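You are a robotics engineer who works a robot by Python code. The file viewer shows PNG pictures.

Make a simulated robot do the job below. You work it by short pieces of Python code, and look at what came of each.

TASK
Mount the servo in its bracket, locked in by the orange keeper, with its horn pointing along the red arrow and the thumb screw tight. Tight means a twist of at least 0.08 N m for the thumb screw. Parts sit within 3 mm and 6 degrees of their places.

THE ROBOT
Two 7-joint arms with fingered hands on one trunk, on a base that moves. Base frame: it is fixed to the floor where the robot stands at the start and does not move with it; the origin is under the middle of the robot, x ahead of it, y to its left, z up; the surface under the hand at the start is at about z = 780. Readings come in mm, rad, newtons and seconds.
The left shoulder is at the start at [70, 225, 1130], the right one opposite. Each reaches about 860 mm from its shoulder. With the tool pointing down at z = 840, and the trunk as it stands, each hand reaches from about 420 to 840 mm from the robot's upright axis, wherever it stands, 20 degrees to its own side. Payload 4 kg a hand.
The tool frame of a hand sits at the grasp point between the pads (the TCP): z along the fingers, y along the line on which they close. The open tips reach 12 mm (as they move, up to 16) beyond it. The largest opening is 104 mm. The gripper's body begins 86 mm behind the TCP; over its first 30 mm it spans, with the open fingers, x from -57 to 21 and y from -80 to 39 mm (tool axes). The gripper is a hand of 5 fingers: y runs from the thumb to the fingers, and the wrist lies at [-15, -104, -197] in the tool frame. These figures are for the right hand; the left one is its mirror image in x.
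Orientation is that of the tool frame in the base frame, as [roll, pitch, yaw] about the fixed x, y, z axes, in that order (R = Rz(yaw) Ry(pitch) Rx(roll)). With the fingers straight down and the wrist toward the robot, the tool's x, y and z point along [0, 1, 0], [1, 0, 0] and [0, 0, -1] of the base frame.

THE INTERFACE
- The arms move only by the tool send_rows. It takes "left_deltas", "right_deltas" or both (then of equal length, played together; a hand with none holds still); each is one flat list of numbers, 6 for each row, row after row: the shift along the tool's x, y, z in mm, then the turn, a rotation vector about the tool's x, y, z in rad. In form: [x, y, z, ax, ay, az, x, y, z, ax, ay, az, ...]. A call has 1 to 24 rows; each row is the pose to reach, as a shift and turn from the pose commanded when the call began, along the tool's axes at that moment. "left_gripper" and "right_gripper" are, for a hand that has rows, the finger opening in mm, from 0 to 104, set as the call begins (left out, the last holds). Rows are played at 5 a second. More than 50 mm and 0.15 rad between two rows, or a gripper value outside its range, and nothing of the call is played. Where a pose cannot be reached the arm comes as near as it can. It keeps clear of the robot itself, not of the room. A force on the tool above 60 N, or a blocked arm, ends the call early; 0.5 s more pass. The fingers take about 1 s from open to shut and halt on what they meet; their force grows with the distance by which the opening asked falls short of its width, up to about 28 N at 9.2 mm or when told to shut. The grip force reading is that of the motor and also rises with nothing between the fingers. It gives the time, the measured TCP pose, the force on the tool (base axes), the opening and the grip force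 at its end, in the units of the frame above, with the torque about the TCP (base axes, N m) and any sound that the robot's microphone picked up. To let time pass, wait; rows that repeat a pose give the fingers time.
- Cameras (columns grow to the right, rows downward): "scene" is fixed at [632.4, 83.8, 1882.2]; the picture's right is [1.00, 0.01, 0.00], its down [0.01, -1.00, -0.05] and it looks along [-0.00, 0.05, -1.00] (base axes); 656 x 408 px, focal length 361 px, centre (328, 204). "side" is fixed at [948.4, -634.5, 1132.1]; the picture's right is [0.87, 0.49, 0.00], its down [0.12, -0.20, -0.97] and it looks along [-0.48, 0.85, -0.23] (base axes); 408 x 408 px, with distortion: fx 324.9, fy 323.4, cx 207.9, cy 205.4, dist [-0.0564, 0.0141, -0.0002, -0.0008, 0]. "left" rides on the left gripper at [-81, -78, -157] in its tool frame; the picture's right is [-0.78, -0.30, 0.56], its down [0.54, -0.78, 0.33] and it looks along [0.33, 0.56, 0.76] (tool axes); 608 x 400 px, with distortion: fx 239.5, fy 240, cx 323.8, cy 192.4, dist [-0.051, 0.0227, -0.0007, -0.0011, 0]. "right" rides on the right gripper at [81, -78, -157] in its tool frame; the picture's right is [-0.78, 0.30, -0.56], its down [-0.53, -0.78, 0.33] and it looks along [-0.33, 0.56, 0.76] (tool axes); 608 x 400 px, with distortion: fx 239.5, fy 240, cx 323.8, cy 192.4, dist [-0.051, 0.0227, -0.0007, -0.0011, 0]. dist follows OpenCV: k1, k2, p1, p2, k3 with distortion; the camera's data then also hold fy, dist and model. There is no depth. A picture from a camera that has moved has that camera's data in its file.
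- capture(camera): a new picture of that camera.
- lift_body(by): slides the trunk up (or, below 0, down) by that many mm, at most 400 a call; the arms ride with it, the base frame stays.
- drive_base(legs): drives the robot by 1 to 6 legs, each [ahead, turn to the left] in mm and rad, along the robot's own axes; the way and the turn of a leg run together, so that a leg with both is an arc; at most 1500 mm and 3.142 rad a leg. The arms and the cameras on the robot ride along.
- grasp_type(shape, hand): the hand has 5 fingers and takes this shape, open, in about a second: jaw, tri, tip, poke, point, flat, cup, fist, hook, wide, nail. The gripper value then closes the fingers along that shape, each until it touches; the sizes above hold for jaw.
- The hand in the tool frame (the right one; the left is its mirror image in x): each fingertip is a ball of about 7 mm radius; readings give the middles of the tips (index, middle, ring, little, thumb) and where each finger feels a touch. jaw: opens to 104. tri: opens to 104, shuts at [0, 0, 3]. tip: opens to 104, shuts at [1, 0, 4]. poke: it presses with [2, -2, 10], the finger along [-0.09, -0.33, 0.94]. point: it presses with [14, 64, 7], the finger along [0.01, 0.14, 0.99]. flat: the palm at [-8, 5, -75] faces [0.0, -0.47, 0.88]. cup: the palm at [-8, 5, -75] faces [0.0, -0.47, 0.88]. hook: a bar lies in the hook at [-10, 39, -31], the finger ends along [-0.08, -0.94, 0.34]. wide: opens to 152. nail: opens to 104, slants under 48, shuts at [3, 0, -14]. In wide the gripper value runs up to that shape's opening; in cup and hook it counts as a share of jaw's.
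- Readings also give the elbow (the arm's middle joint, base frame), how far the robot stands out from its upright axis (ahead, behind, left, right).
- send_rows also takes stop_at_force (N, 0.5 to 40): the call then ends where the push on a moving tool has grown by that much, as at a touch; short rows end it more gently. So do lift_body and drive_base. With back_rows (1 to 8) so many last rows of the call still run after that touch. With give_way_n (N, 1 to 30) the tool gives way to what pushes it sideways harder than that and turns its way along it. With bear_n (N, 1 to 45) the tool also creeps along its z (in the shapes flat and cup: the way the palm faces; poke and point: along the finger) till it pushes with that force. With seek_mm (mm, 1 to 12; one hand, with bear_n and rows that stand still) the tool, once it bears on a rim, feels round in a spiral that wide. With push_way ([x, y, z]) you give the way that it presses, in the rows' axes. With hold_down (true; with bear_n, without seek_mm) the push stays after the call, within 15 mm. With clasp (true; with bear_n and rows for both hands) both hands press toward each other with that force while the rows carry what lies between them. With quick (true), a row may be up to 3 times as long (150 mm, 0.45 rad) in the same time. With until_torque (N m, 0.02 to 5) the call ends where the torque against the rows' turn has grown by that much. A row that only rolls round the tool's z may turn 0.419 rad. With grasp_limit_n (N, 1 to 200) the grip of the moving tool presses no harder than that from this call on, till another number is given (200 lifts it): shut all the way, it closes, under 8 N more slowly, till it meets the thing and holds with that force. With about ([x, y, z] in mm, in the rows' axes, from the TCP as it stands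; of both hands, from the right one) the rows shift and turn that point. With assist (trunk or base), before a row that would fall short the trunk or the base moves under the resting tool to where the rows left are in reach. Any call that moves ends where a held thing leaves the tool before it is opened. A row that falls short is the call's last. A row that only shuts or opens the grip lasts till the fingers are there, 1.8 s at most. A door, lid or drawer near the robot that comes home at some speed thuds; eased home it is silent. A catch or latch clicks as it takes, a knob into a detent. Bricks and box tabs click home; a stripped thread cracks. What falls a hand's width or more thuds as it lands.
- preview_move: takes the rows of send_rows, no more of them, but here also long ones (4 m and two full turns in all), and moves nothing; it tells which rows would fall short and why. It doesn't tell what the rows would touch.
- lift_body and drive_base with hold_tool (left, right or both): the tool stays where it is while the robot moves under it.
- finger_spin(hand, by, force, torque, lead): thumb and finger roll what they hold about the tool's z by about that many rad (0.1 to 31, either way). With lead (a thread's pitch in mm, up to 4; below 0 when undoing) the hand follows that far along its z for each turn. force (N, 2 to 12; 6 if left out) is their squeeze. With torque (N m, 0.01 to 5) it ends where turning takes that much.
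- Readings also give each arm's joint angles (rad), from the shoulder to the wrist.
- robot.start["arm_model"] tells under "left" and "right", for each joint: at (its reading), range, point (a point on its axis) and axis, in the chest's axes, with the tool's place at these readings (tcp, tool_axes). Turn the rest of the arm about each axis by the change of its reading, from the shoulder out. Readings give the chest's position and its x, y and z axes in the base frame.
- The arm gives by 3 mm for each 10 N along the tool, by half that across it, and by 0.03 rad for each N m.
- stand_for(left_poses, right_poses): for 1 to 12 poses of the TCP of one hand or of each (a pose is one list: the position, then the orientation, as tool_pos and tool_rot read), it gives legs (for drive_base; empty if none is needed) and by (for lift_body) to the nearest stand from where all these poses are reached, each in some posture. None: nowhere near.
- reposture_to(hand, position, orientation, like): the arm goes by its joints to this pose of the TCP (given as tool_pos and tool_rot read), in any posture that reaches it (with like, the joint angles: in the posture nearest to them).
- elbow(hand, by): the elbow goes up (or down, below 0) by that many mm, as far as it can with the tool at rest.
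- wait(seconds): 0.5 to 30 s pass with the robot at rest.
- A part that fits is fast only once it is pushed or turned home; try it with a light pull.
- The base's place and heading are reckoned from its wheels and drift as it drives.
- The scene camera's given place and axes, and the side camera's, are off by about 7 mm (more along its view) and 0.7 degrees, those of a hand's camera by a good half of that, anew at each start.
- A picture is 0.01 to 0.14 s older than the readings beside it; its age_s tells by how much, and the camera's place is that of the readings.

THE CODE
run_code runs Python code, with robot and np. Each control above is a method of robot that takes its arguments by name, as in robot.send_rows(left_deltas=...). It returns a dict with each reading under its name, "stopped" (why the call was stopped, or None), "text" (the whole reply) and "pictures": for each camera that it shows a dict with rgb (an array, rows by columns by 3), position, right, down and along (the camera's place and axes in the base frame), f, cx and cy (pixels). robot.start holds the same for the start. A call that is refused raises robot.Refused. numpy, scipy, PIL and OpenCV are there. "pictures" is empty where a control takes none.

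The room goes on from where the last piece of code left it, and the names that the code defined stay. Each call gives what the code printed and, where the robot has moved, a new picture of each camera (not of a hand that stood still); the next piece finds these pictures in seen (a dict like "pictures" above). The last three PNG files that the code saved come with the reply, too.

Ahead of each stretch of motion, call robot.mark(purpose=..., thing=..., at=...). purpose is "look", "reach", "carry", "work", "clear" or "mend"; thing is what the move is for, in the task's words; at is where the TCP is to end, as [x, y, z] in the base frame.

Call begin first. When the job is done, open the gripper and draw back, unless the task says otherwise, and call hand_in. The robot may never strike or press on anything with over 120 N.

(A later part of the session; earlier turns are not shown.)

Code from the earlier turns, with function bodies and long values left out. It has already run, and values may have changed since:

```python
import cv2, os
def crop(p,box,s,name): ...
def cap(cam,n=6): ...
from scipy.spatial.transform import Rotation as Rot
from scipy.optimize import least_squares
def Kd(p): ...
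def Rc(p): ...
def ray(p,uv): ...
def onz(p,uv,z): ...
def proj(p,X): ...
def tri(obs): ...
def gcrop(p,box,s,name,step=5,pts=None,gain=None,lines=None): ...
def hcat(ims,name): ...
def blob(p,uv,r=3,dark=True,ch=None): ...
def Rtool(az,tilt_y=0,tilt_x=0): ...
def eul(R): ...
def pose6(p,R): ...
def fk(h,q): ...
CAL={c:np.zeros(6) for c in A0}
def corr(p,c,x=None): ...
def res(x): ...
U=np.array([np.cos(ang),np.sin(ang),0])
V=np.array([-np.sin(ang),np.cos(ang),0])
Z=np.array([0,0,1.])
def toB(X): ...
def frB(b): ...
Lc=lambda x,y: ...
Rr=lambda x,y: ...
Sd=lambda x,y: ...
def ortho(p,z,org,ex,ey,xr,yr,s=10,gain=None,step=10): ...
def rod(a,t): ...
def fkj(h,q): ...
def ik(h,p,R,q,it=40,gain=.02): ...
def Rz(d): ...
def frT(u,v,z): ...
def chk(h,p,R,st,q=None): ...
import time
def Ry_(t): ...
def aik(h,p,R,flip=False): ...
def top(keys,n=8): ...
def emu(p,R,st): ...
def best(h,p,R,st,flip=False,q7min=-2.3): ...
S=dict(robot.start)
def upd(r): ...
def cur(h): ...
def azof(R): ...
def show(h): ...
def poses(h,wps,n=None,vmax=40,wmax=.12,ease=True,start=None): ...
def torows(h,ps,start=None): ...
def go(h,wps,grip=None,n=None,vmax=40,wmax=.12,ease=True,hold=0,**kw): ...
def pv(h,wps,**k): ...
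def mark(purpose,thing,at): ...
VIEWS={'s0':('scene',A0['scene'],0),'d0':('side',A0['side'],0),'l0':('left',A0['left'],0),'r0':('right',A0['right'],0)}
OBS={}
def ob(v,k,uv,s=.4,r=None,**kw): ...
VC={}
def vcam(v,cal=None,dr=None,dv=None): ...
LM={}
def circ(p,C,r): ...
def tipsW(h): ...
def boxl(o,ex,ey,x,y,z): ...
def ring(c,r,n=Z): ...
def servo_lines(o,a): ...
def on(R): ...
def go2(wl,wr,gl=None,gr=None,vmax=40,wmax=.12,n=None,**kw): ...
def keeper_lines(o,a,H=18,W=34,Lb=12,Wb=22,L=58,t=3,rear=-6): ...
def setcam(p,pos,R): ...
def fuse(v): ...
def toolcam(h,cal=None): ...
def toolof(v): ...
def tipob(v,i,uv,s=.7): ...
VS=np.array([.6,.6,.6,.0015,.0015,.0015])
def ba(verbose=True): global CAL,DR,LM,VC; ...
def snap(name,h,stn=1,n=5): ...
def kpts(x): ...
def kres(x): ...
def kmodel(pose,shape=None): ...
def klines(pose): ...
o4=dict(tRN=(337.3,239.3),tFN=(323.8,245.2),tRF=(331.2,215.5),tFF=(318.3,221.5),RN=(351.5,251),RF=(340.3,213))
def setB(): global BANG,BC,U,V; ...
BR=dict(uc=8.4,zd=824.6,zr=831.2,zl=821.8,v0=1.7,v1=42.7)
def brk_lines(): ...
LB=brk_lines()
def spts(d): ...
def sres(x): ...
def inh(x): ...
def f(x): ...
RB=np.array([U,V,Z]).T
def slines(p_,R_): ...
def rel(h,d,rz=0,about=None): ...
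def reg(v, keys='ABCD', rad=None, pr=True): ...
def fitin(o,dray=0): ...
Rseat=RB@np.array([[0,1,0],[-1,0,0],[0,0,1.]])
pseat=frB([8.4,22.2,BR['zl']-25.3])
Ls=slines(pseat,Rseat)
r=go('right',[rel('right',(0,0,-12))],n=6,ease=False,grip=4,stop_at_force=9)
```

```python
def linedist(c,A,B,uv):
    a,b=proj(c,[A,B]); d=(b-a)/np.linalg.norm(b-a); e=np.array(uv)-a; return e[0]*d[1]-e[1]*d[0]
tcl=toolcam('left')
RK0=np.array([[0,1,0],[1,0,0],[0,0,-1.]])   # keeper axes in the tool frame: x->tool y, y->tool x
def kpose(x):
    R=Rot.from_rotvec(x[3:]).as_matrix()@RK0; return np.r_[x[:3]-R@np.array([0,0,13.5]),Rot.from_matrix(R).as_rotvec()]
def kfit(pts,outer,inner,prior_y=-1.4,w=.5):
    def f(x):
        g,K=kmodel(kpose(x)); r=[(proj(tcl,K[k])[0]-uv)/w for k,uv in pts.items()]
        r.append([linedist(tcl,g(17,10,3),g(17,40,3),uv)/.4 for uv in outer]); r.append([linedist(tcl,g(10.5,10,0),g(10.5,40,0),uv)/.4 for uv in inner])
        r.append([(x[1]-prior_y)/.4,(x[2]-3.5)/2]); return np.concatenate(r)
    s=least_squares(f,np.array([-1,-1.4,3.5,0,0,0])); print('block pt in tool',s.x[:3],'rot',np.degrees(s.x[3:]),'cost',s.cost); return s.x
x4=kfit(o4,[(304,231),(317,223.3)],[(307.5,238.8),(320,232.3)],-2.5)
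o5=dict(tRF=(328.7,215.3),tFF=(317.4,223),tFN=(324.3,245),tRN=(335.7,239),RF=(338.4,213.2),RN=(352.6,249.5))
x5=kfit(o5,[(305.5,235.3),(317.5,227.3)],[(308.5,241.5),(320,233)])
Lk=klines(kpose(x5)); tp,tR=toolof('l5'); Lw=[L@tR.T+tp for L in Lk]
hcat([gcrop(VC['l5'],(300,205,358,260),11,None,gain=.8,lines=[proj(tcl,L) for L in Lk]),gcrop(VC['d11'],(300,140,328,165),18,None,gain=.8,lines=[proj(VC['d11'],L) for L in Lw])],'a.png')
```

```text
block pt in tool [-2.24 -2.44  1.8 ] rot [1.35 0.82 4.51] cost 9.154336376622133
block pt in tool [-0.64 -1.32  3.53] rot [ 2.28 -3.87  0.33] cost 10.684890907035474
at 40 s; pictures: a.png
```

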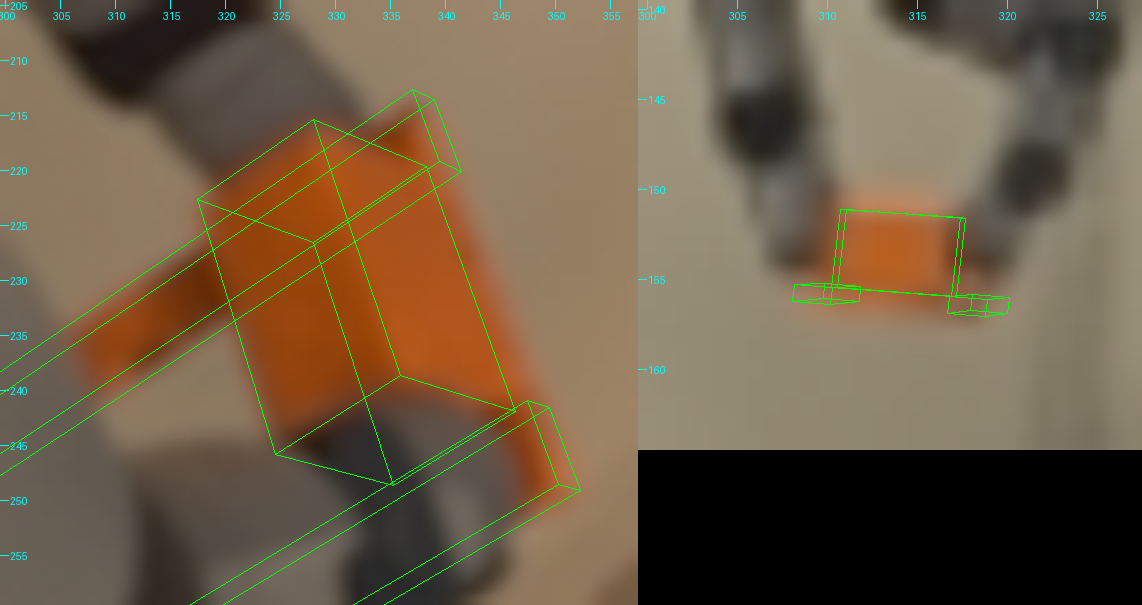

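```python
def ktool(x,b,pitch=0):
    kp=kpose(x); Rk_=Rot.from_rotvec(kp[3:]).as_matrix(); Rw=RB@Rot.from_euler('x',pitch,degrees=True).as_matrix(); Rt=Rw@Rk_.T
    return frB(b)-Rt@kp[:3],Rt
xk=x5.copy(); xk[3:]=np.radians([1.9,-4.2,0])
wl=[ktool(xk,(25,-35,875)),ktool(xk,(9,-60,848)),ktool(xk,(8.4,-63,831))]
scr=(LM['H1']+LM['H2'])/2; scr[2]=810; print(toB(scr))
pr,Rr0=cur('right'); prh=scr-85*V+[0,0,60]
wr=[(pr+[0,0,18]-3*V,Rr0),(pr+[0,0,42]-50*V-15*U,Rtool(28,-12)),(prh,Rtool(81))]
n=20
print(robot.preview_move(left_deltas=torows('left',poses('left',wl,n)),right_deltas=torows('right',poses('right',wr,n)))['text'])
```

```text
[ -91.28 -177.93  810.  ]
every row is in reach
left fingertips at the last pose, as now bent (base frame): [[538.0, 90.0, 843.0], [520.0, 89.0, 906.0], [512.0, 102.0, 914.0], [506.0, 112.0, 920.0], [509.0, 79.0, 843.0]]
right fingertips at the last pose, as now bent (base frame): [[495.0, -129.0, 866.0], [512.0, -136.0, 867.0], [525.0, -151.0, 930.0], [536.0, -153.0, 936.0], [500.0, -150.0, 868.0]]
at 40 s; pictures: scene, side
```

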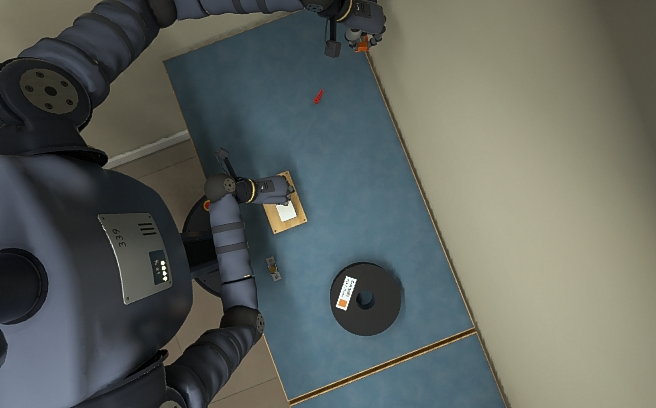

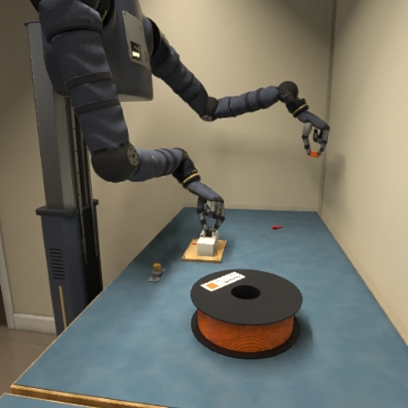

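```python
wl=[ktool(xk,(25,-35,878)),ktool(xk,(9,-60,850)),ktool(xk,(8.4,-63,833))]
pl_=poses('left',wl,20); pr_=poses('right',wr,15); pr_+=[pr_[-1]]*5
mark('carry','orange keeper',wl[-1][0])
r=upd(robot.send_rows(left_deltas=torows('left',pl_),right_deltas=torows('right',pr_),right_gripper=20)); show('left'); show('right'); print(S['left_touch'],S['left_fingertips'])
snap('l6','left'); snap('r12','right'); snap('d12','side',n=8)
gcrop(VC['l6'],(250,170,400,310),8,'a.png',step=10,lines=[proj(VC['l6'],L) for L in LB[1:2]+LB[8:10]])
hcat([gcrop(VC['r12'],(300,30,390,130),8,None,step=10),gcrop(VC['d12'],(190,215,225,255),16,None)],'b.png')
```

```text
left p [525.5  87.1 849.1] az 20.8 z [0.006, 0.08, -0.997] F [0.5, 0.7, 0.7] T [0.01, 0.02, 0.01] w 13.7 gf 15.9 
  q [-0.086, 0.199, -1.119, 1.782, -0.649, -1.37, 1.21] elb [202.8, 272.8, 1064.0] chest [245.3, -5.4, 1389.8] stopped None
right p [ 501.  -141.1  870.1] az 81.1 z [0.002, -0.001, -1.0] F [-0.2, -0.8, 0.5] T [0.01, 0.03, 0.0] w 19.8 gf 0.1 
  q [0.456, 1.253, -1.77, 2.122, -0.304, -0.319, 0.885] elb [531.1, -467.9, 1283.6] chest [245.3, -5.4, 1389.8] stopped None
[[-1.1, 8.5, 4.0], None, None, None, [-0.8, -13.8, 2.8]] [[-1.1, 13.4, 4.9], [9.4, -2.6, -59.4], [24.6, -4.3, -65.8], [36.1, -6.6, -70.4], [-0.6, -18.8, 2.8]]
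at 44 s; pictures: scene, right, left, side, a.png, b.png
```

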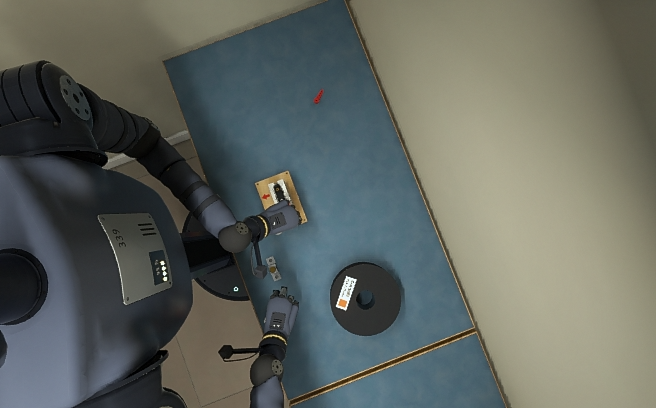

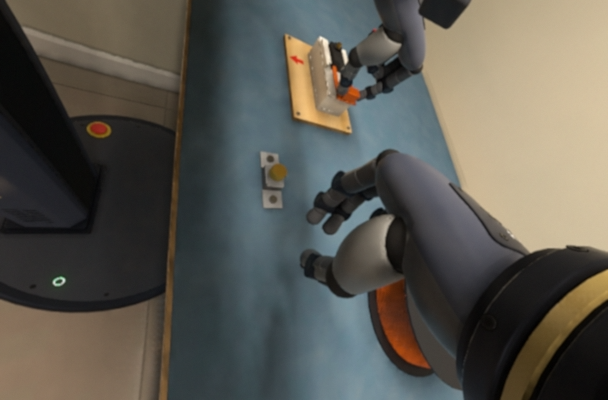

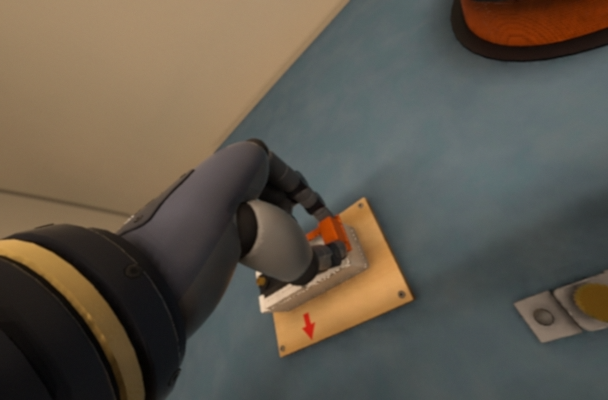

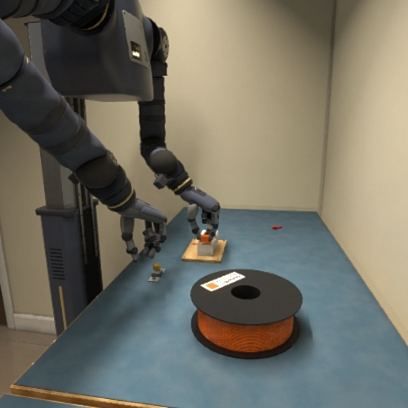

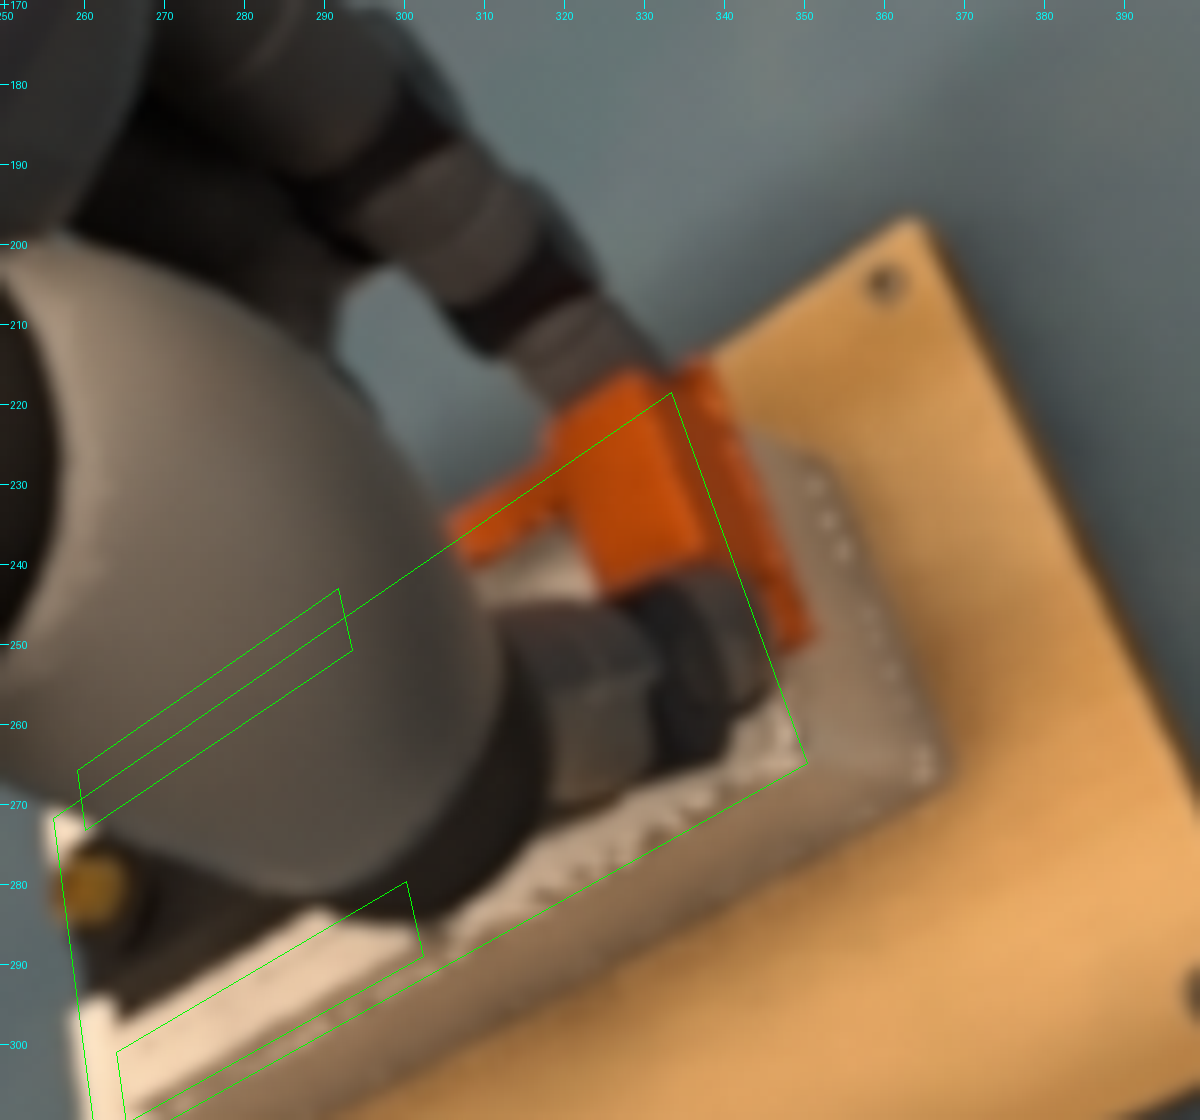

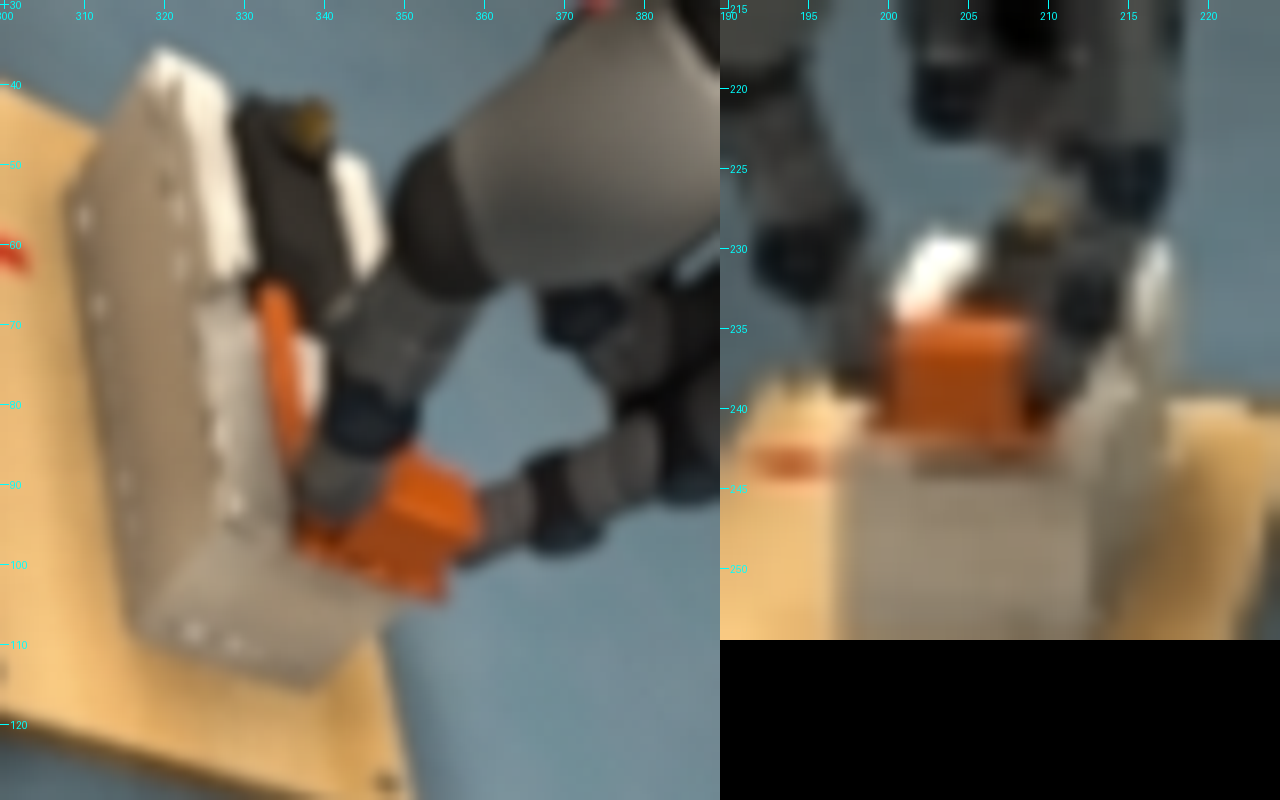

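```python
def auto(v,keys,s=.3,rad=None):
    c0=vcam(v)
    for k in keys:
        uv=proj(c0,LM[k])[0]; dist=np.linalg.norm(LM[k]-c0['position']); g=ob(v,k,uv,s,rad or max(2.8,(950 if k in 'ABCD' else 1300)/dist),ch=(1,0,0)); print(v,k,g,g-uv)
auto('l6','ACD'); auto('r12','ACD'); auto('r12',['H1','H2'])
ob('l6','sh2',(260.3,280.7),.6); ob('r12','sh2',(338.8,44.3),.5); ob('r10','sh2',(309.8,235.7),.5); ob('r11','sh2',(300.7,229.3),.4); ob('d12','sh2',(209.5,227.2),.5)
for v in ['r7','r8','r9']:
    for k in 'ABD': OBS.pop((v,k),None)
t0=time.time(); ba(False); print(time.time()-t0); setB(); RB=np.array([U,V,Z]).T; LB=brk_lines(); print('shaft',toB(LM['sh2']),LM['A'],CAL)
tcl=toolcam('left')
hcat([gcrop(VC['l6'],(298,205,358,260),12,None,gain=.8,pts=list(o5.values())),gcrop(VC['r12'],(320,55,365,110),13,None,gain=.8)],'a.png')
```

```text
l6 A [281.72 348.12] [ 0.27 -1.44]
l6 C [359.87 205.01] [-0.74 -0.7 ]
l6 D [400.91 294.07] [-0.79 -1.65]
r12 A [290.21  32.06] [ 0.93 -5.23]
r12 C [353.04 126.63] [ 5.   -1.25]
r12 D [297.68 113.1 ] [-0.39  0.03]
r12 H1 [270.07 158.84] [0.02 0.05]
r12 H2 [272.84 198.56] [0.22 0.3 ]
cost 90.0 333
d0 {'horn': [0.2, -0.8], 'kRF': [-0.7, 0.3]}
l6 {'sh2': [-0.1, -0.7]}
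r1 {'or': [-0.3, -0.7]}
r10 {'sh2': [-0.6, 0.5]}
r12 {'A': [-0.6, 3.9], 'C': [-4.4, 0.5], 'D': [0.7, -0.7], 'sh2': [1.2, -0.3]}
r2 {'C': [-1.2, 0.1]}
s0 {'l2': [-0.5, 0.1]}
8.403152465820312
[492.41 139.79   0.  ] 21.109253533900258
shaft [  8.65  31.35 843.08] [421.85 193.04 790.02] {'scene': array([ 0.47,  1.83,  8.84, -0.01,  0.  ,  0.  ]), 'side': array([-1.12, -1.19,  3.7 ,  0.  , -0.  , -0.  ]), 'left': array([-0.25,  4.54, -2.63, -0.01,  0.  ,  0.  ]), 'right': array([ 3.09, -1.98, -2.07, -0.  , -0.  ,  0.  ])}
at 44 s; pictures: a.png
```

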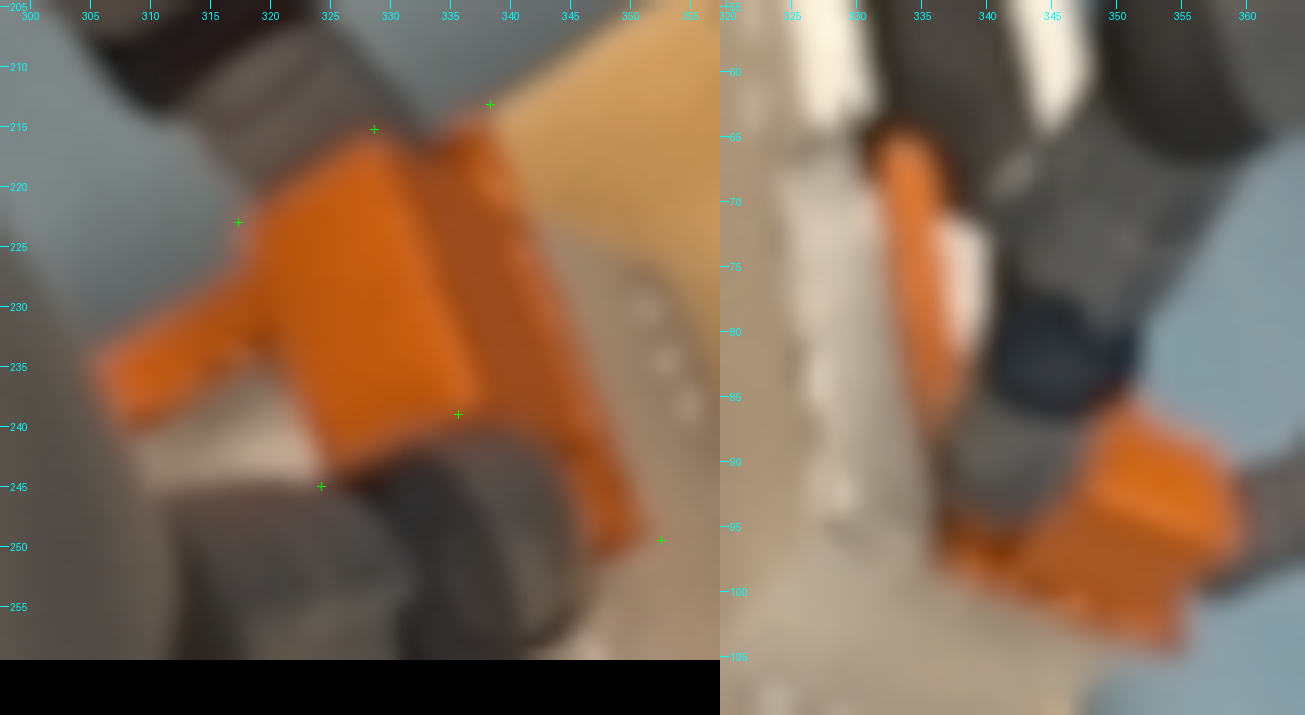

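```python
from scipy import ndimage as ndi
def logpk(p,uv,sg,r=2.5,ch=(1,0,0)):
    u0,v0=int(round(uv[0])),int(round(uv[1])); R=14; a=np.pad(p['rgb'].astype(float)@np.array(ch),R,mode='edge')[v0:v0+2*R+1,u0:u0+2*R+1]
    L=ndi.gaussian_laplace(a,sg); Lz=cv2.resize(L,None,fx=10,fy=10,interpolation=cv2.INTER_CUBIC); ys,xs=np.mgrid[:Lz.shape[0],:Lz.shape[1]]; xs=(xs+.5)/10-.5-R+u0; ys=(ys+.5)/10-.5-R+v0
    Lz[np.hypot(xs-uv[0],ys-uv[1])>r]=-1e9; i=np.unravel_index(Lz.argmax(),Lz.shape); return np.array([xs[i],ys[i]])
for k,uv in [('A',(289.5,37.3)),('C',(348,127.6)),('D',(297.7,113.1))]: print(ob('r12',k,logpk(VIEWS['r12'][1],uv,1.1),.3))
ba(False); setB(); RB=np.array([U,V,Z]).T; LB=brk_lines(); print('shaft',toB(LM['sh2'])); tcl=toolcam('left')
o6l=dict(tRF=(329.1,215.3),tFF=(317.8,222.6),tFN=(324.7,244.4),tRN=(338,238.3),RF=(338.5,213.3),RN=(352,249.3))
o6r=dict(RN=(336,98.3),RF=(355,105.2),tRF=(360.3,97.5),tRN=(347.3,92.5),tFN=(350.2,84.8),tFF=(359,89.8))
def kfitw(views,x0,pr=True):
    def pose(x):
        R=RB@Rot.from_rotvec(x[3:]).as_matrix(); return np.r_[frB(x[:3]),Rot.from_matrix(R).as_rotvec()]
    def f(x):
        g,K=kmodel(pose(x)); r=[]
        for v,(pts,lines,sg) in views.items():
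            r+=[(proj(VC[v],K[k])[0]-uv)/sg for k,uv in pts.items()]
            r.append([linedist(VC[v],g(a,10,z),g(a,40,z),uv)/.4 for a,z,uv in lines])
        return np.concatenate(r)
    s=least_squares(f,np.r_[x0,0,0,0]); sd=np.sqrt(np.diag(np.linalg.inv(s.jac.T@s.jac)))
    print('keeper B',s.x[:3],'pitch,roll,yaw',np.degrees(s.x[3:]),'sd',sd[:3],np.degrees(sd[3:]),'cost',s.cost); return pose(s.x)
kp=kfitw({'l6':(o6l,[(17,3,(305.3,234.6)),(17,3,(317,227.2)),(10.5,0,(308.5,240.8)),(10.5,0,(319,233.5))],.6),'r12':(o6r,[(-17,0,(331.8,72)),(-17,0,(334,87)),(-10.5,3,(336.6,72)),(-10.5,3,(337.8,81))],.6)},[8,-63,833])
Lw=klines(kp)
hcat([gcrop(VC['l6'],(298,205,358,260),9,None,gain=.8,lines=[proj(VC['l6'],L) for L in Lw]),gcrop(VC['r12'],(320,55,365,110),10,None,gain=.8,lines=[proj(VC['r12'],L) for L in Lw+LB[8:10]]),gcrop(VC['d12'],(193,228,218,250),16,None,lines=[proj(VC['d12'],L) for L in Lw])],'a.png')
print('tool',toB(toolof('l6')[0]),toB(cur('left')[0]))
```

```text
[288.95  37.65]
[347.65 127.55]
[297.95 113.15]
cost 29.2 333
d0 {'horn': [0.2, -0.6], 'kRF': [-0.8, 0.1]}
l6 {'sh2': [-0.8, -0.3]}
r1 {'or': [-0.4, -0.6]}
r2 {'C': [-1.0, 0.2]}
[492.32 140.14   0.  ] 21.082723533037147
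shaft [  8.27  31.67 843.73]
keeper B [  8.94 -62.36 832.98] pitch,roll,yaw [2.69 0.31 0.56] sd [0.43 0.53 0.64] [0.94 0.6  0.65] cost 36.936570897757065
tool [ 10.86 -61.69 849.25] [ 11.88 -61.43 849.1 ]
at 44 s; pictures: a.png
```

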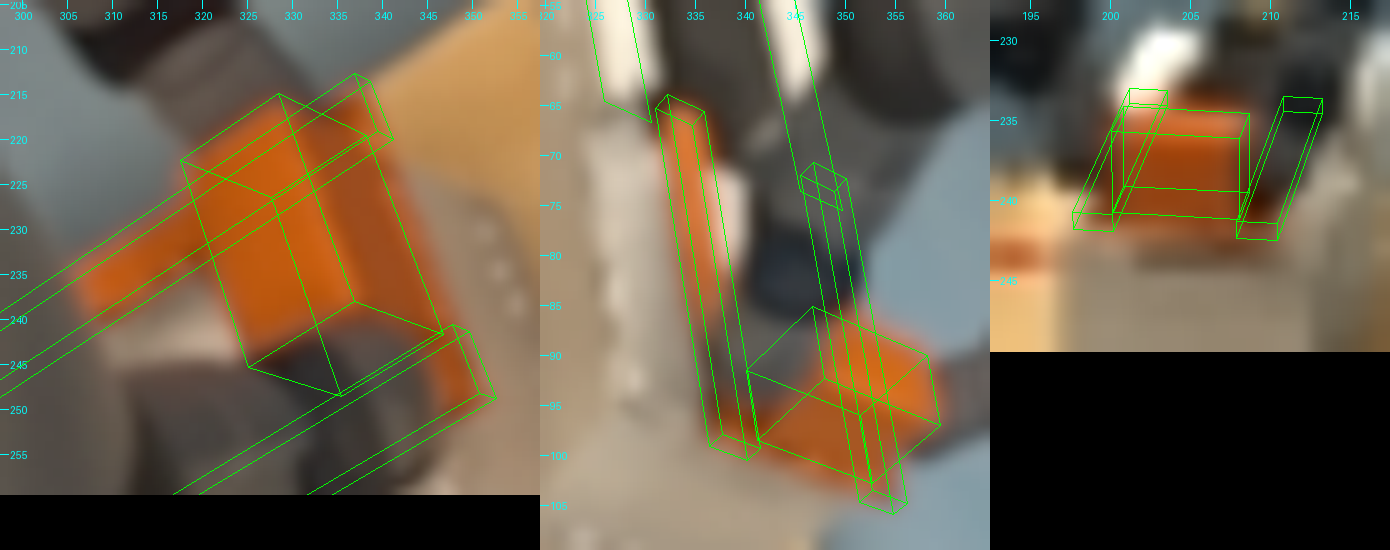

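```python
def relR(h,d,rv,about=None):
    p,R=cur(h); Rr_=Rot.from_rotvec(RB@np.radians(rv)).as_matrix(); a=p if about is None else about
    return a+Rr_@(p-a)+RB@np.array(d,float),Rr_@R
ab=cur('left')[0]-16.3*Z
w1=relR('left',(-0.6,1.0,-4.5),(-3.6,0,-0.4),ab); w2=(w1[0]-7*Z,w1[1])
ps=poses('left',[w1],2,ease=False)+poses('left',[w2],5,ease=False,start=w1)
r=upd(robot.send_rows(left_deltas=torows('left',ps),stop_at_force=2)); show('left'); print(S['left_touch'])
def reg(v,keys='ABCD',pr=True):
    c0=vcam(v); got={}
    for k in keys:
        uv=proj(c0,LM[k])[0]; dist=np.linalg.norm(LM[k]-c0['position']); rr=950/dist
        g=logpk(VIEWS[v][1],uv,max(1.1,rr*.45),3.5); got[k]=blob(VIEWS[v][1],g,rr,ch=(1,0,0)) if rr>3.2 else g
        if np.linalg.norm(got[k]-g)>1: got[k]=g
    def f(x):
        c=vcam(v,dv=x); return np.r_[np.concatenate([(proj(c,LM[k])[0]-got[k])/.25 for k in got]),x/VS]
    s=least_squares(f,np.zeros(6),x_scale=VS); VC[v]=vcam(v,dv=s.x)
    if pr: print(v,'reg',s.x[:3],np.degrees(s.x[3:]),s.fun[:2*len(got)]*.25,'tool B',toB(toolof(v)[0]),'az',round(azof(toolof(v)[1])-BANG,2))
    return got
snap('l7','left'); reg('l7','ACD')
def resnap(new,old):
    h=VIEWS[old][0]; q=dict(VC[old]); q['rgb']=cap(h,8)['rgb']; VC[new]=q; return q
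resnap('r13','r12'); snap('d13','side',n=8)
def kflat(u,v,yaw=0): return np.r_[frB([u,v,BR['zd']]),0,0,np.radians(BANG+yaw)]
Lw=klines(kflat(8.4,-61.4))
hcat([gcrop(VC['l7'],(298,205,358,270),9,None,gain=.8,lines=[proj(VC['l7'],L) for L in Lw]),gcrop(VC['r13'],(318,55,363,112),10,None,gain=.8,lines=[proj(VC['r13'],L) for L in Lw+LB[8:10]]),gcrop(VC['d13'],(193,228,218,250),16,None,lines=[proj(VC['d13'],L) for L in Lw])],'a.png')
hcat([gcrop(VC['l7'],(298,205,358,270),11,None,gain=.8),gcrop(VC['r13'],(318,55,363,112),13,None,gain=.8)],'b.png')
```

```text
left p [523.8  86.2 843.8] az 20.6 z [0.025, 0.022, -0.999] F [-0.8, 0.2, 0.5] T [-0.01, -0.01, -0.04] w 13.7 gf 16.3 
  q [-0.087, 0.243, -1.121, 1.794, -0.618, -1.304, 1.26] elb [202.3, 281.8, 1067.8] chest [245.2, -5.7, 1389.5] stopped stopped in row 5 (left hand): the force on the tool changed by as much as was asked; the commanded pose now lies on the row's line, as far along as the tool got
[[-0.6, 8.8, 4.4], None, None, None, [-0.9, -13.6, 2.6]]
l7 reg [-0.22  0.6   0.35] [-0.06 -0.01  0.01] [ 0.04  0.05  0.1   0.19 -0.15 -0.1 ] tool B [  9.33 -60.42 843.94] az -0.47
at 46 s; pictures: scene, left, side, a.png, b.png
```

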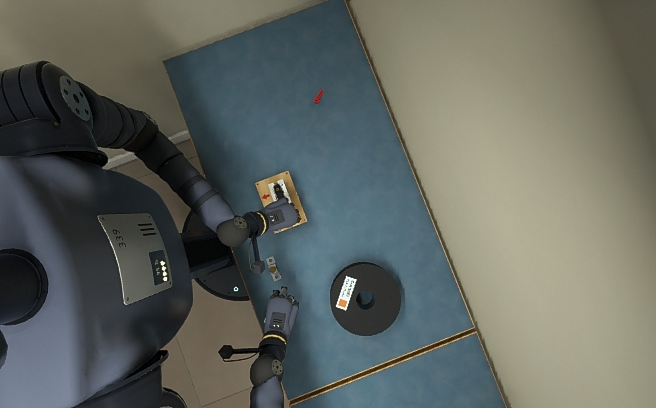

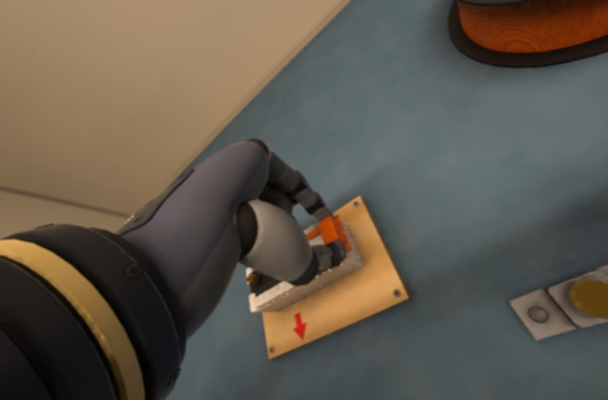

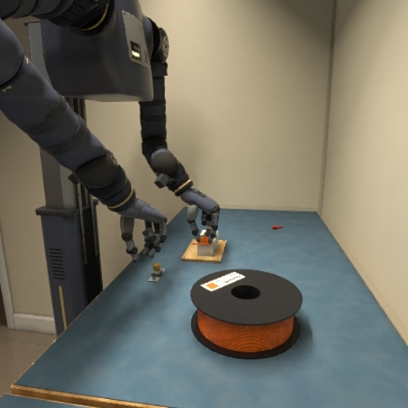

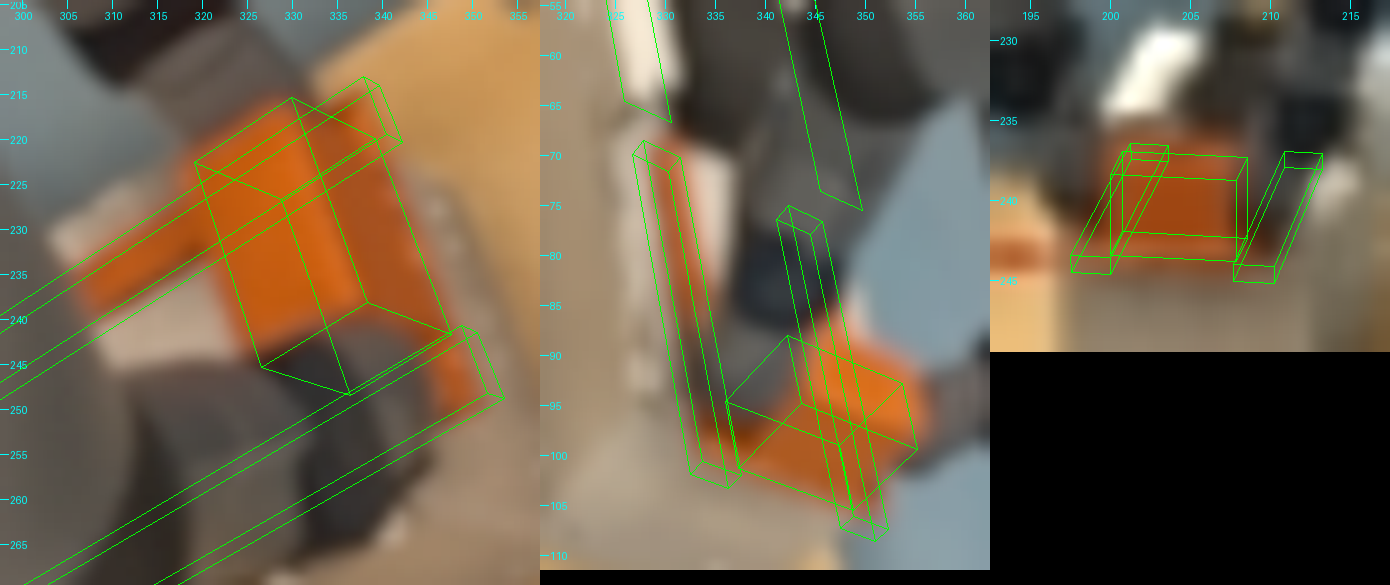

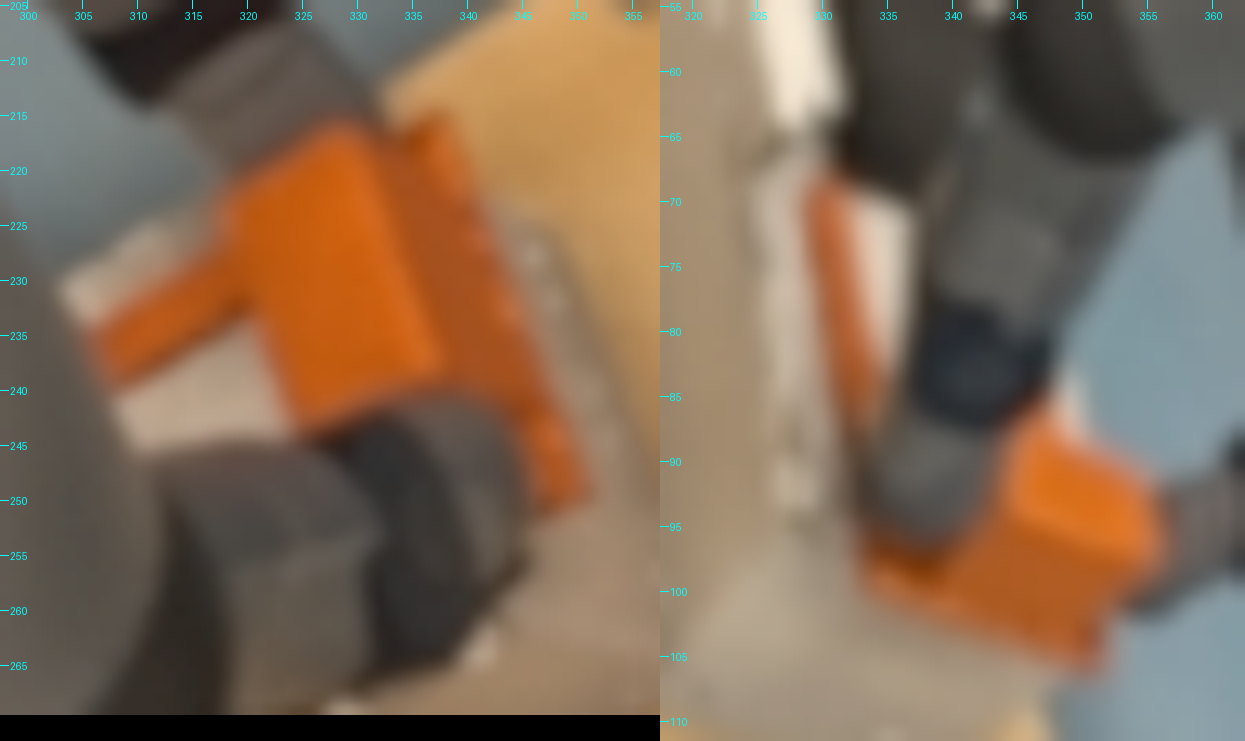

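```python
o7l=dict(tRF=(329.0,215.2),tFF=(317.6,222.6),tFN=(324.4,244.6),tRN=(338,238.4),RF=(338.7,213.5),RN=(352,249.7))
o7r=dict(RN=(332.8,100.3),RF=(351.3,107.0),tRF=(356.6,98.6),tRN=(343.5,93.5),tFN=(346.6,85.7),tFF=(355.6,91))
kp=kfitw({'l7':(o7l,[(17,3,(305.3,234.4)),(17,3,(317,227.0)),(10.5,0,(308.5,240.3)),(10.5,0,(319,233.3))],.6),'r13':(o7r,[(-17,0,(328.7,74)),(-17,0,(331,88)),(-10.5,3,(332.7,74)),(-10.5,3,(334.2,83))],.6)},[8,-63,828])
print(r['text'][:330])
```

```text
keeper B [  7.23 -61.82 827.79] pitch,roll,yaw [ 0.06  0.6  -0.21] sd [0.4  0.49 0.62] [0.94 0.6  0.65] cost 35.41370088797822
time_s: 45.6
left_tool_pos: [523.8, 86.2, 843.8]
left_tool_rot: [3.11, -0.012, 1.93]
left_contact_force: [-0.8, 0.2, 0.5]
left_torque: [-0.01, -0.01, -0.04]
left_gripper_width: 13.7
left_gripper_force: 16.3
left_shape: tip
left_fingertips: [[-1.1, 13.4, 4.9], [9.4, -2.6, -59.4], [24.6, -4.3, -65.8], [36.1, -6.6, -70.4], [-0.6, -
at 46 s; pictures: none, as the robot has not moved
```

```python
ab=cur('left')[0]-16.3*Z
w1=relR('left',(1.1,1.0,-3.1),(-0.6,-0.4,0.2),ab); w2=(w1[0]+13*V-0.3*Z,w1[1])
ps=poses('left',[w1],2,ease=False)+poses('left',[w2],5,ease=False,start=w1)
mark('work','orange keeper',frB([10,-3,841]))
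r=upd(robot.send_rows(left_deltas=torows('left',ps),stop_at_force=5)); show('left'); print(S['left_touch'])
snap('l8','left'); reg('l8','ACD'); resnap('r14','r12')
b=toB(toolof('l8')[0]); Lw=klines(kflat(8.4,b[1]-1.3))
hcat([gcrop(VC['l8'],(285,205,358,295),9,None,gain=.8,lines=[proj(VC['l8'],L) for L in Lw]),gcrop(VC['r14'],(318,45,363,107),13,None,gain=.8)],'a.png')
```

```text
left p [524.5  87.7 842.9] az 20.7 z [0.037, 0.014, -0.999] F [0.4, -0.5, 5.4] T [-0.01, 0.03, 0.0] w 14.1 gf 16.3 
  q [-0.089, 0.248, -1.117, 1.794, -0.621, -1.288, 1.271] elb [197.6, 281.8, 1068.4] chest [244.6, -5.7, 1389.5] stopped stopped in row 3 (left hand): the force on the tool changed by as much as was asked; the commanded pose now lies on the row's line, as far along as the tool got
[[-0.8, 9.5, 4.3], None, None, None, [-0.9, -13.1, 3.2]]
l8 reg [ 0.29  0.38 -0.67] [-0.07  0.02  0.04] [-0.17  0.1   0.24 -0.01 -0.02 -0.02] tool B [ 10.01 -59.86 843.15] az -0.37
at 47 s; pictures: scene, side, a.png
```

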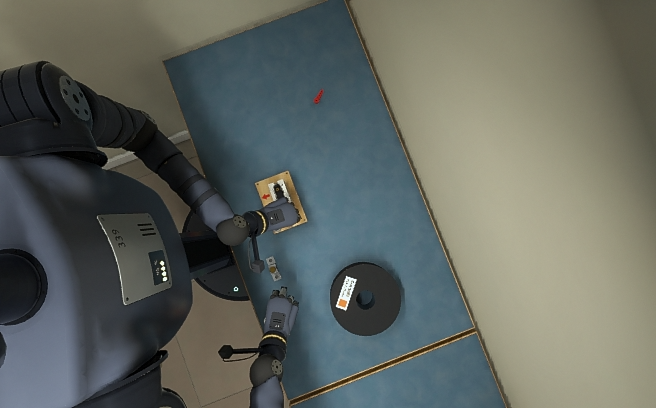

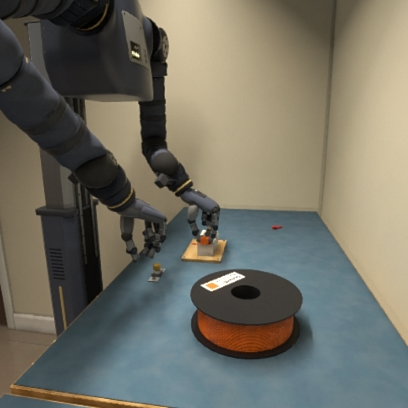

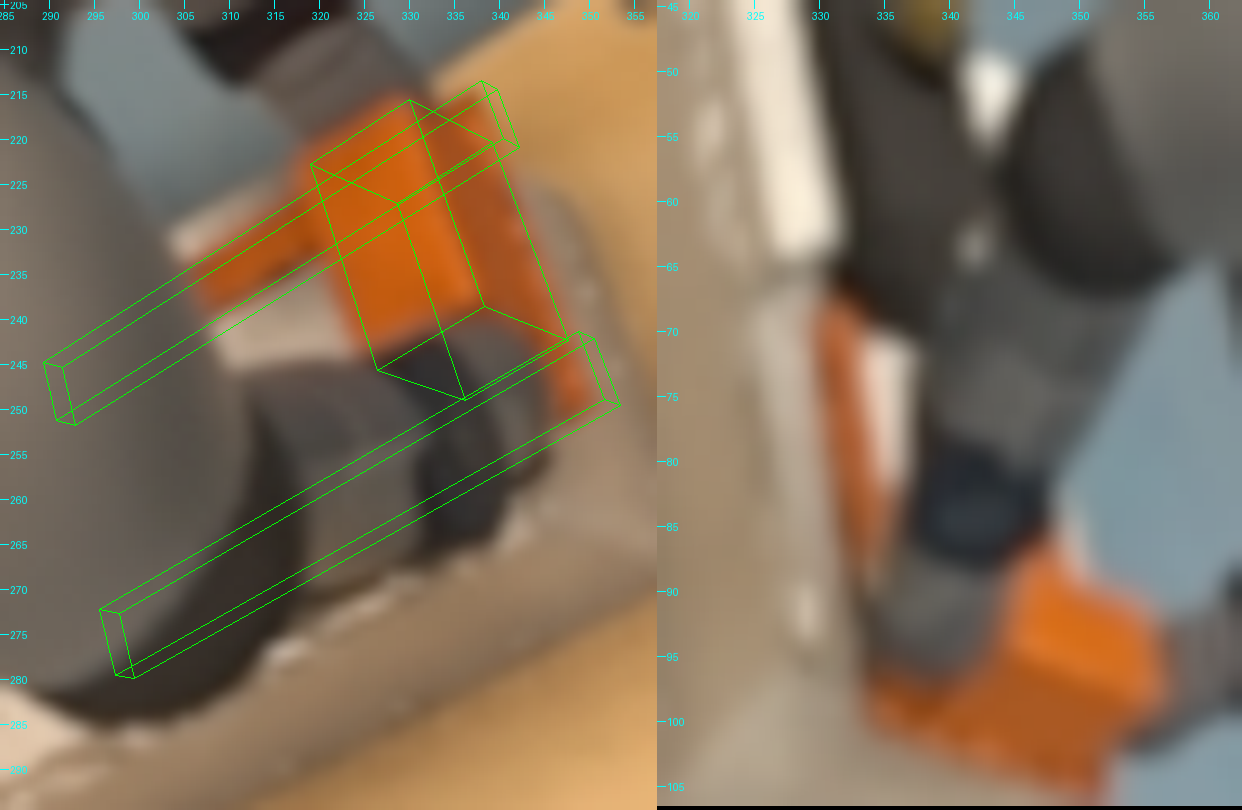

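```python
ab=cur('left')[0]-16.3*Z
w1=relR('left',(0.2,0.5,1.3),(-2.5,0,0.2),ab); w2=(w1[0]+12*V,w1[1])
ps=poses('left',[w1],2,ease=False)+poses('left',[w2],5,ease=False,start=w1)
r=upd(robot.send_rows(left_deltas=torows('left',ps),stop_at_force=7)); show('left'); print(S['left_touch'])
snap('l9','left'); reg('l9','ACD'); resnap('r15','r12')
hcat([gcrop(VC['l9'],(285,205,358,295),9,None,gain=.8),gcrop(VC['r15'],(318,45,363,107),13,None,gain=.8)],'a.png')
```

```text
left p [519.9  99.3 842.5] az 21.1 z [0.052, -0.025, -0.998] F [0.4, -1.5, 3.0] T [0.02, 0.03, 0.03] w 14.1 gf 16.4 
  q [-0.108, 0.305, -1.094, 1.836, -0.6, -1.234, 1.299] elb [188.8, 301.1, 1072.9] chest [245.2, -5.7, 1389.5] stopped None
[[-0.4, 8.6, 3.7], None, None, None, [-1.0, -12.7, 2.6]]
l9 reg [-0.33  0.68  0.32] [-0.01 -0.01  0.02] [ 0.11 -0.14 -0.14  0.04 -0.02  0.18] tool B [ 10.81 -46.64 842.89] az -0.05
at 49 s; pictures: scene, left, side, a.png
```

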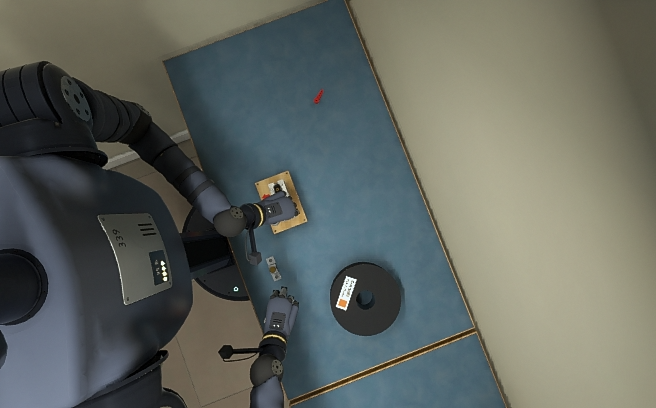

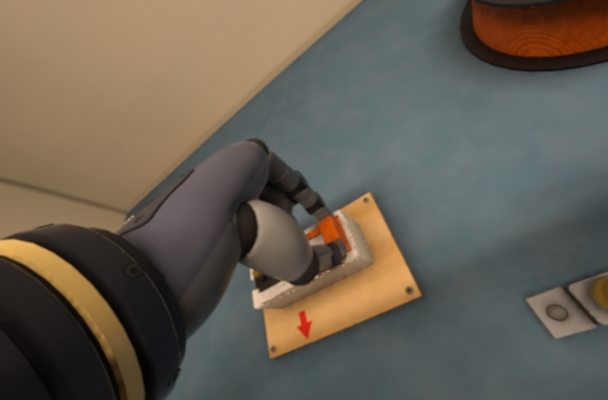

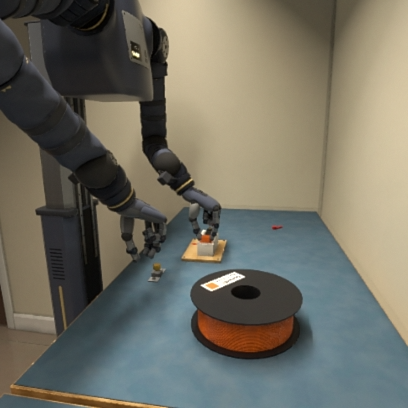

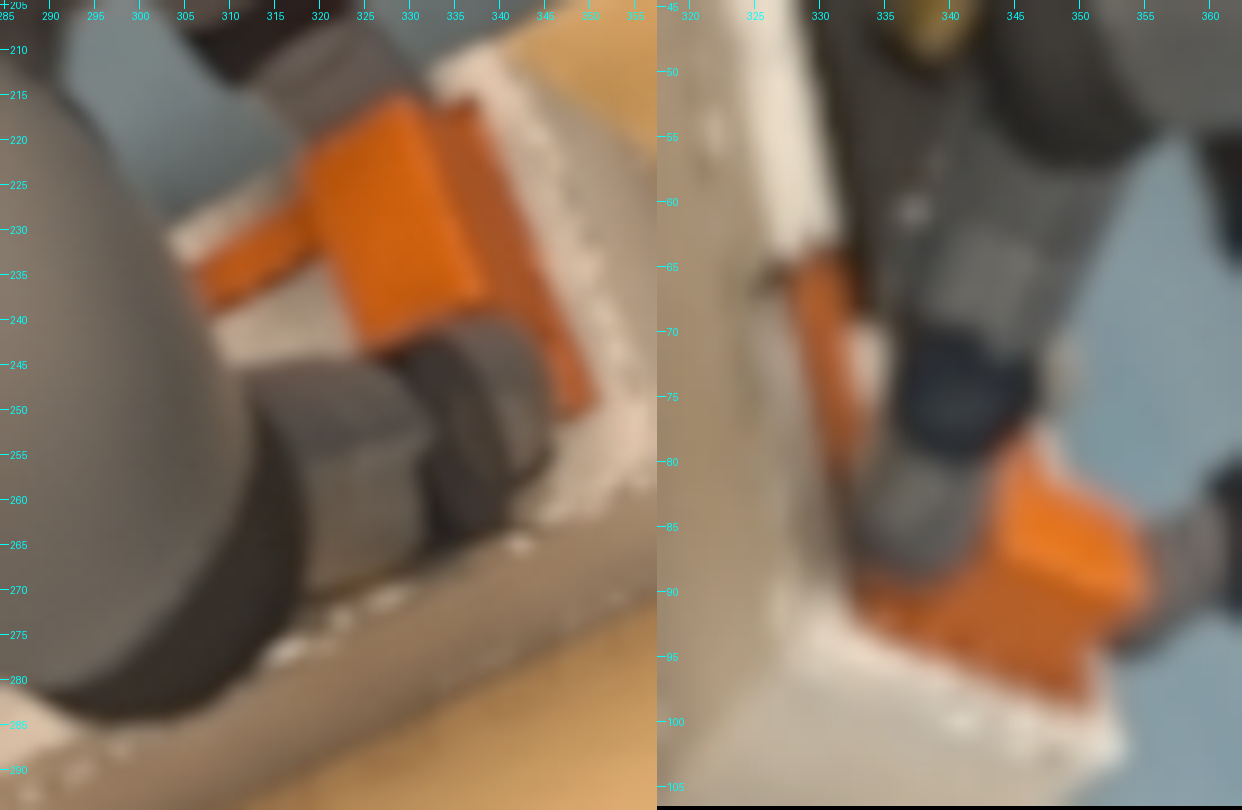

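```python
w1=relR('left',(0,6,0.5),(0,0,0)); w2=relR('left',(0,48,0.6),(0,0,0))
r=go('left',[w1,w2],n=12,ease=False,stop_at_force=10); print(r['text'][:700]); print(r['text'][-400:])
snap('l10','left'); reg('l10','ACD'); resnap('r16','r12')
hcat([gcrop(VC['l10'],(275,205,365,305),8,None,gain=.8),gcrop(VC['r16'],(315,30,363,92),13,None,gain=.8)],'a.png')
```

```text
left p [506.2 136.  843.3] az 20.7 z [0.057, -0.037, -0.998] F [0.5, -3.0, 0.9] T [0.0, 0.0, 0.01] w 14.1 gf 16.0 
  q [-0.129, 0.424, -1.065, 1.909, -0.559, -1.182, 1.314] elb [175.8, 333.9, 1087.3] chest [246.5, -5.9, 1391.3] stopped stopped in row 12 (left hand): the force on the tool changed by as much as was asked; the commanded pose now lies on the row's line, as far along as the tool got
time_s: 51.8
left_tool_pos: [506.2, 136.0, 843.3]
left_tool_rot: [3.101, 0.055, 1.93]
left_contact_force: [0.5, -3.0, 0.9]
left_torque: [0.0, 0.0, 0.01]
left_gripper_width: 14.1
left_gripper_force: 16.0
left_shape: tip
left_fingertips: [[-1.1, 13.4, 4.9], [9.4, -2.6, -59.4], [24.6, -4.3, -65.8], [36.1, -6.6, -70.4], [-0.6, -18.8, 2.8]]
left_touch: [[-0.8, 8.8, 3.2], -, -, -, [-0.7, -13.5, 2.5]]
left_joint angles: [-0.129, 0.424, -1.065, 1.909, -0.559, -1.182, 1.314]
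left_elbow: [175.8, 333.9, 1087.3]
right_tool_pos: [501.2, -140.3, 869.5]
right_tool_rot: [3.141, 0.002, 2.986]
right_contact_force: [-0.2, 0.7, 0.4]
right_torque: [-0.01, 0.0, 0.01]
right_gripper_width: 19.8
right_gripper_force:
ft (down, up): [-886.0, 54.0]
robot x, y, heading: [248.4, -2.1, 0.325]
stands out: [332.0, 270.0, 417.0, 604.0]
chest position: [246.5, -5.9, 1391.3]
chest axes: [[0.9464, 0.323, 0.0001], [-0.323, 0.9464, 0.0009], [0.0002, -0.0009, 1.0]]
stopped in row 12 (left hand): the force on the tool changed by as much as was asked; the commanded pose now lies on the row's line, as far along as the tool got
l10 reg [-0.    0.47 -0.09] [-0.    0.02  0.05] [ 0.02 -0.06  0.09 -0.1  -0.08  0.19] tool B [ 10.52  -8.39 843.48] az -0.43
at 52 s; pictures: scene, left, side, a.png
```

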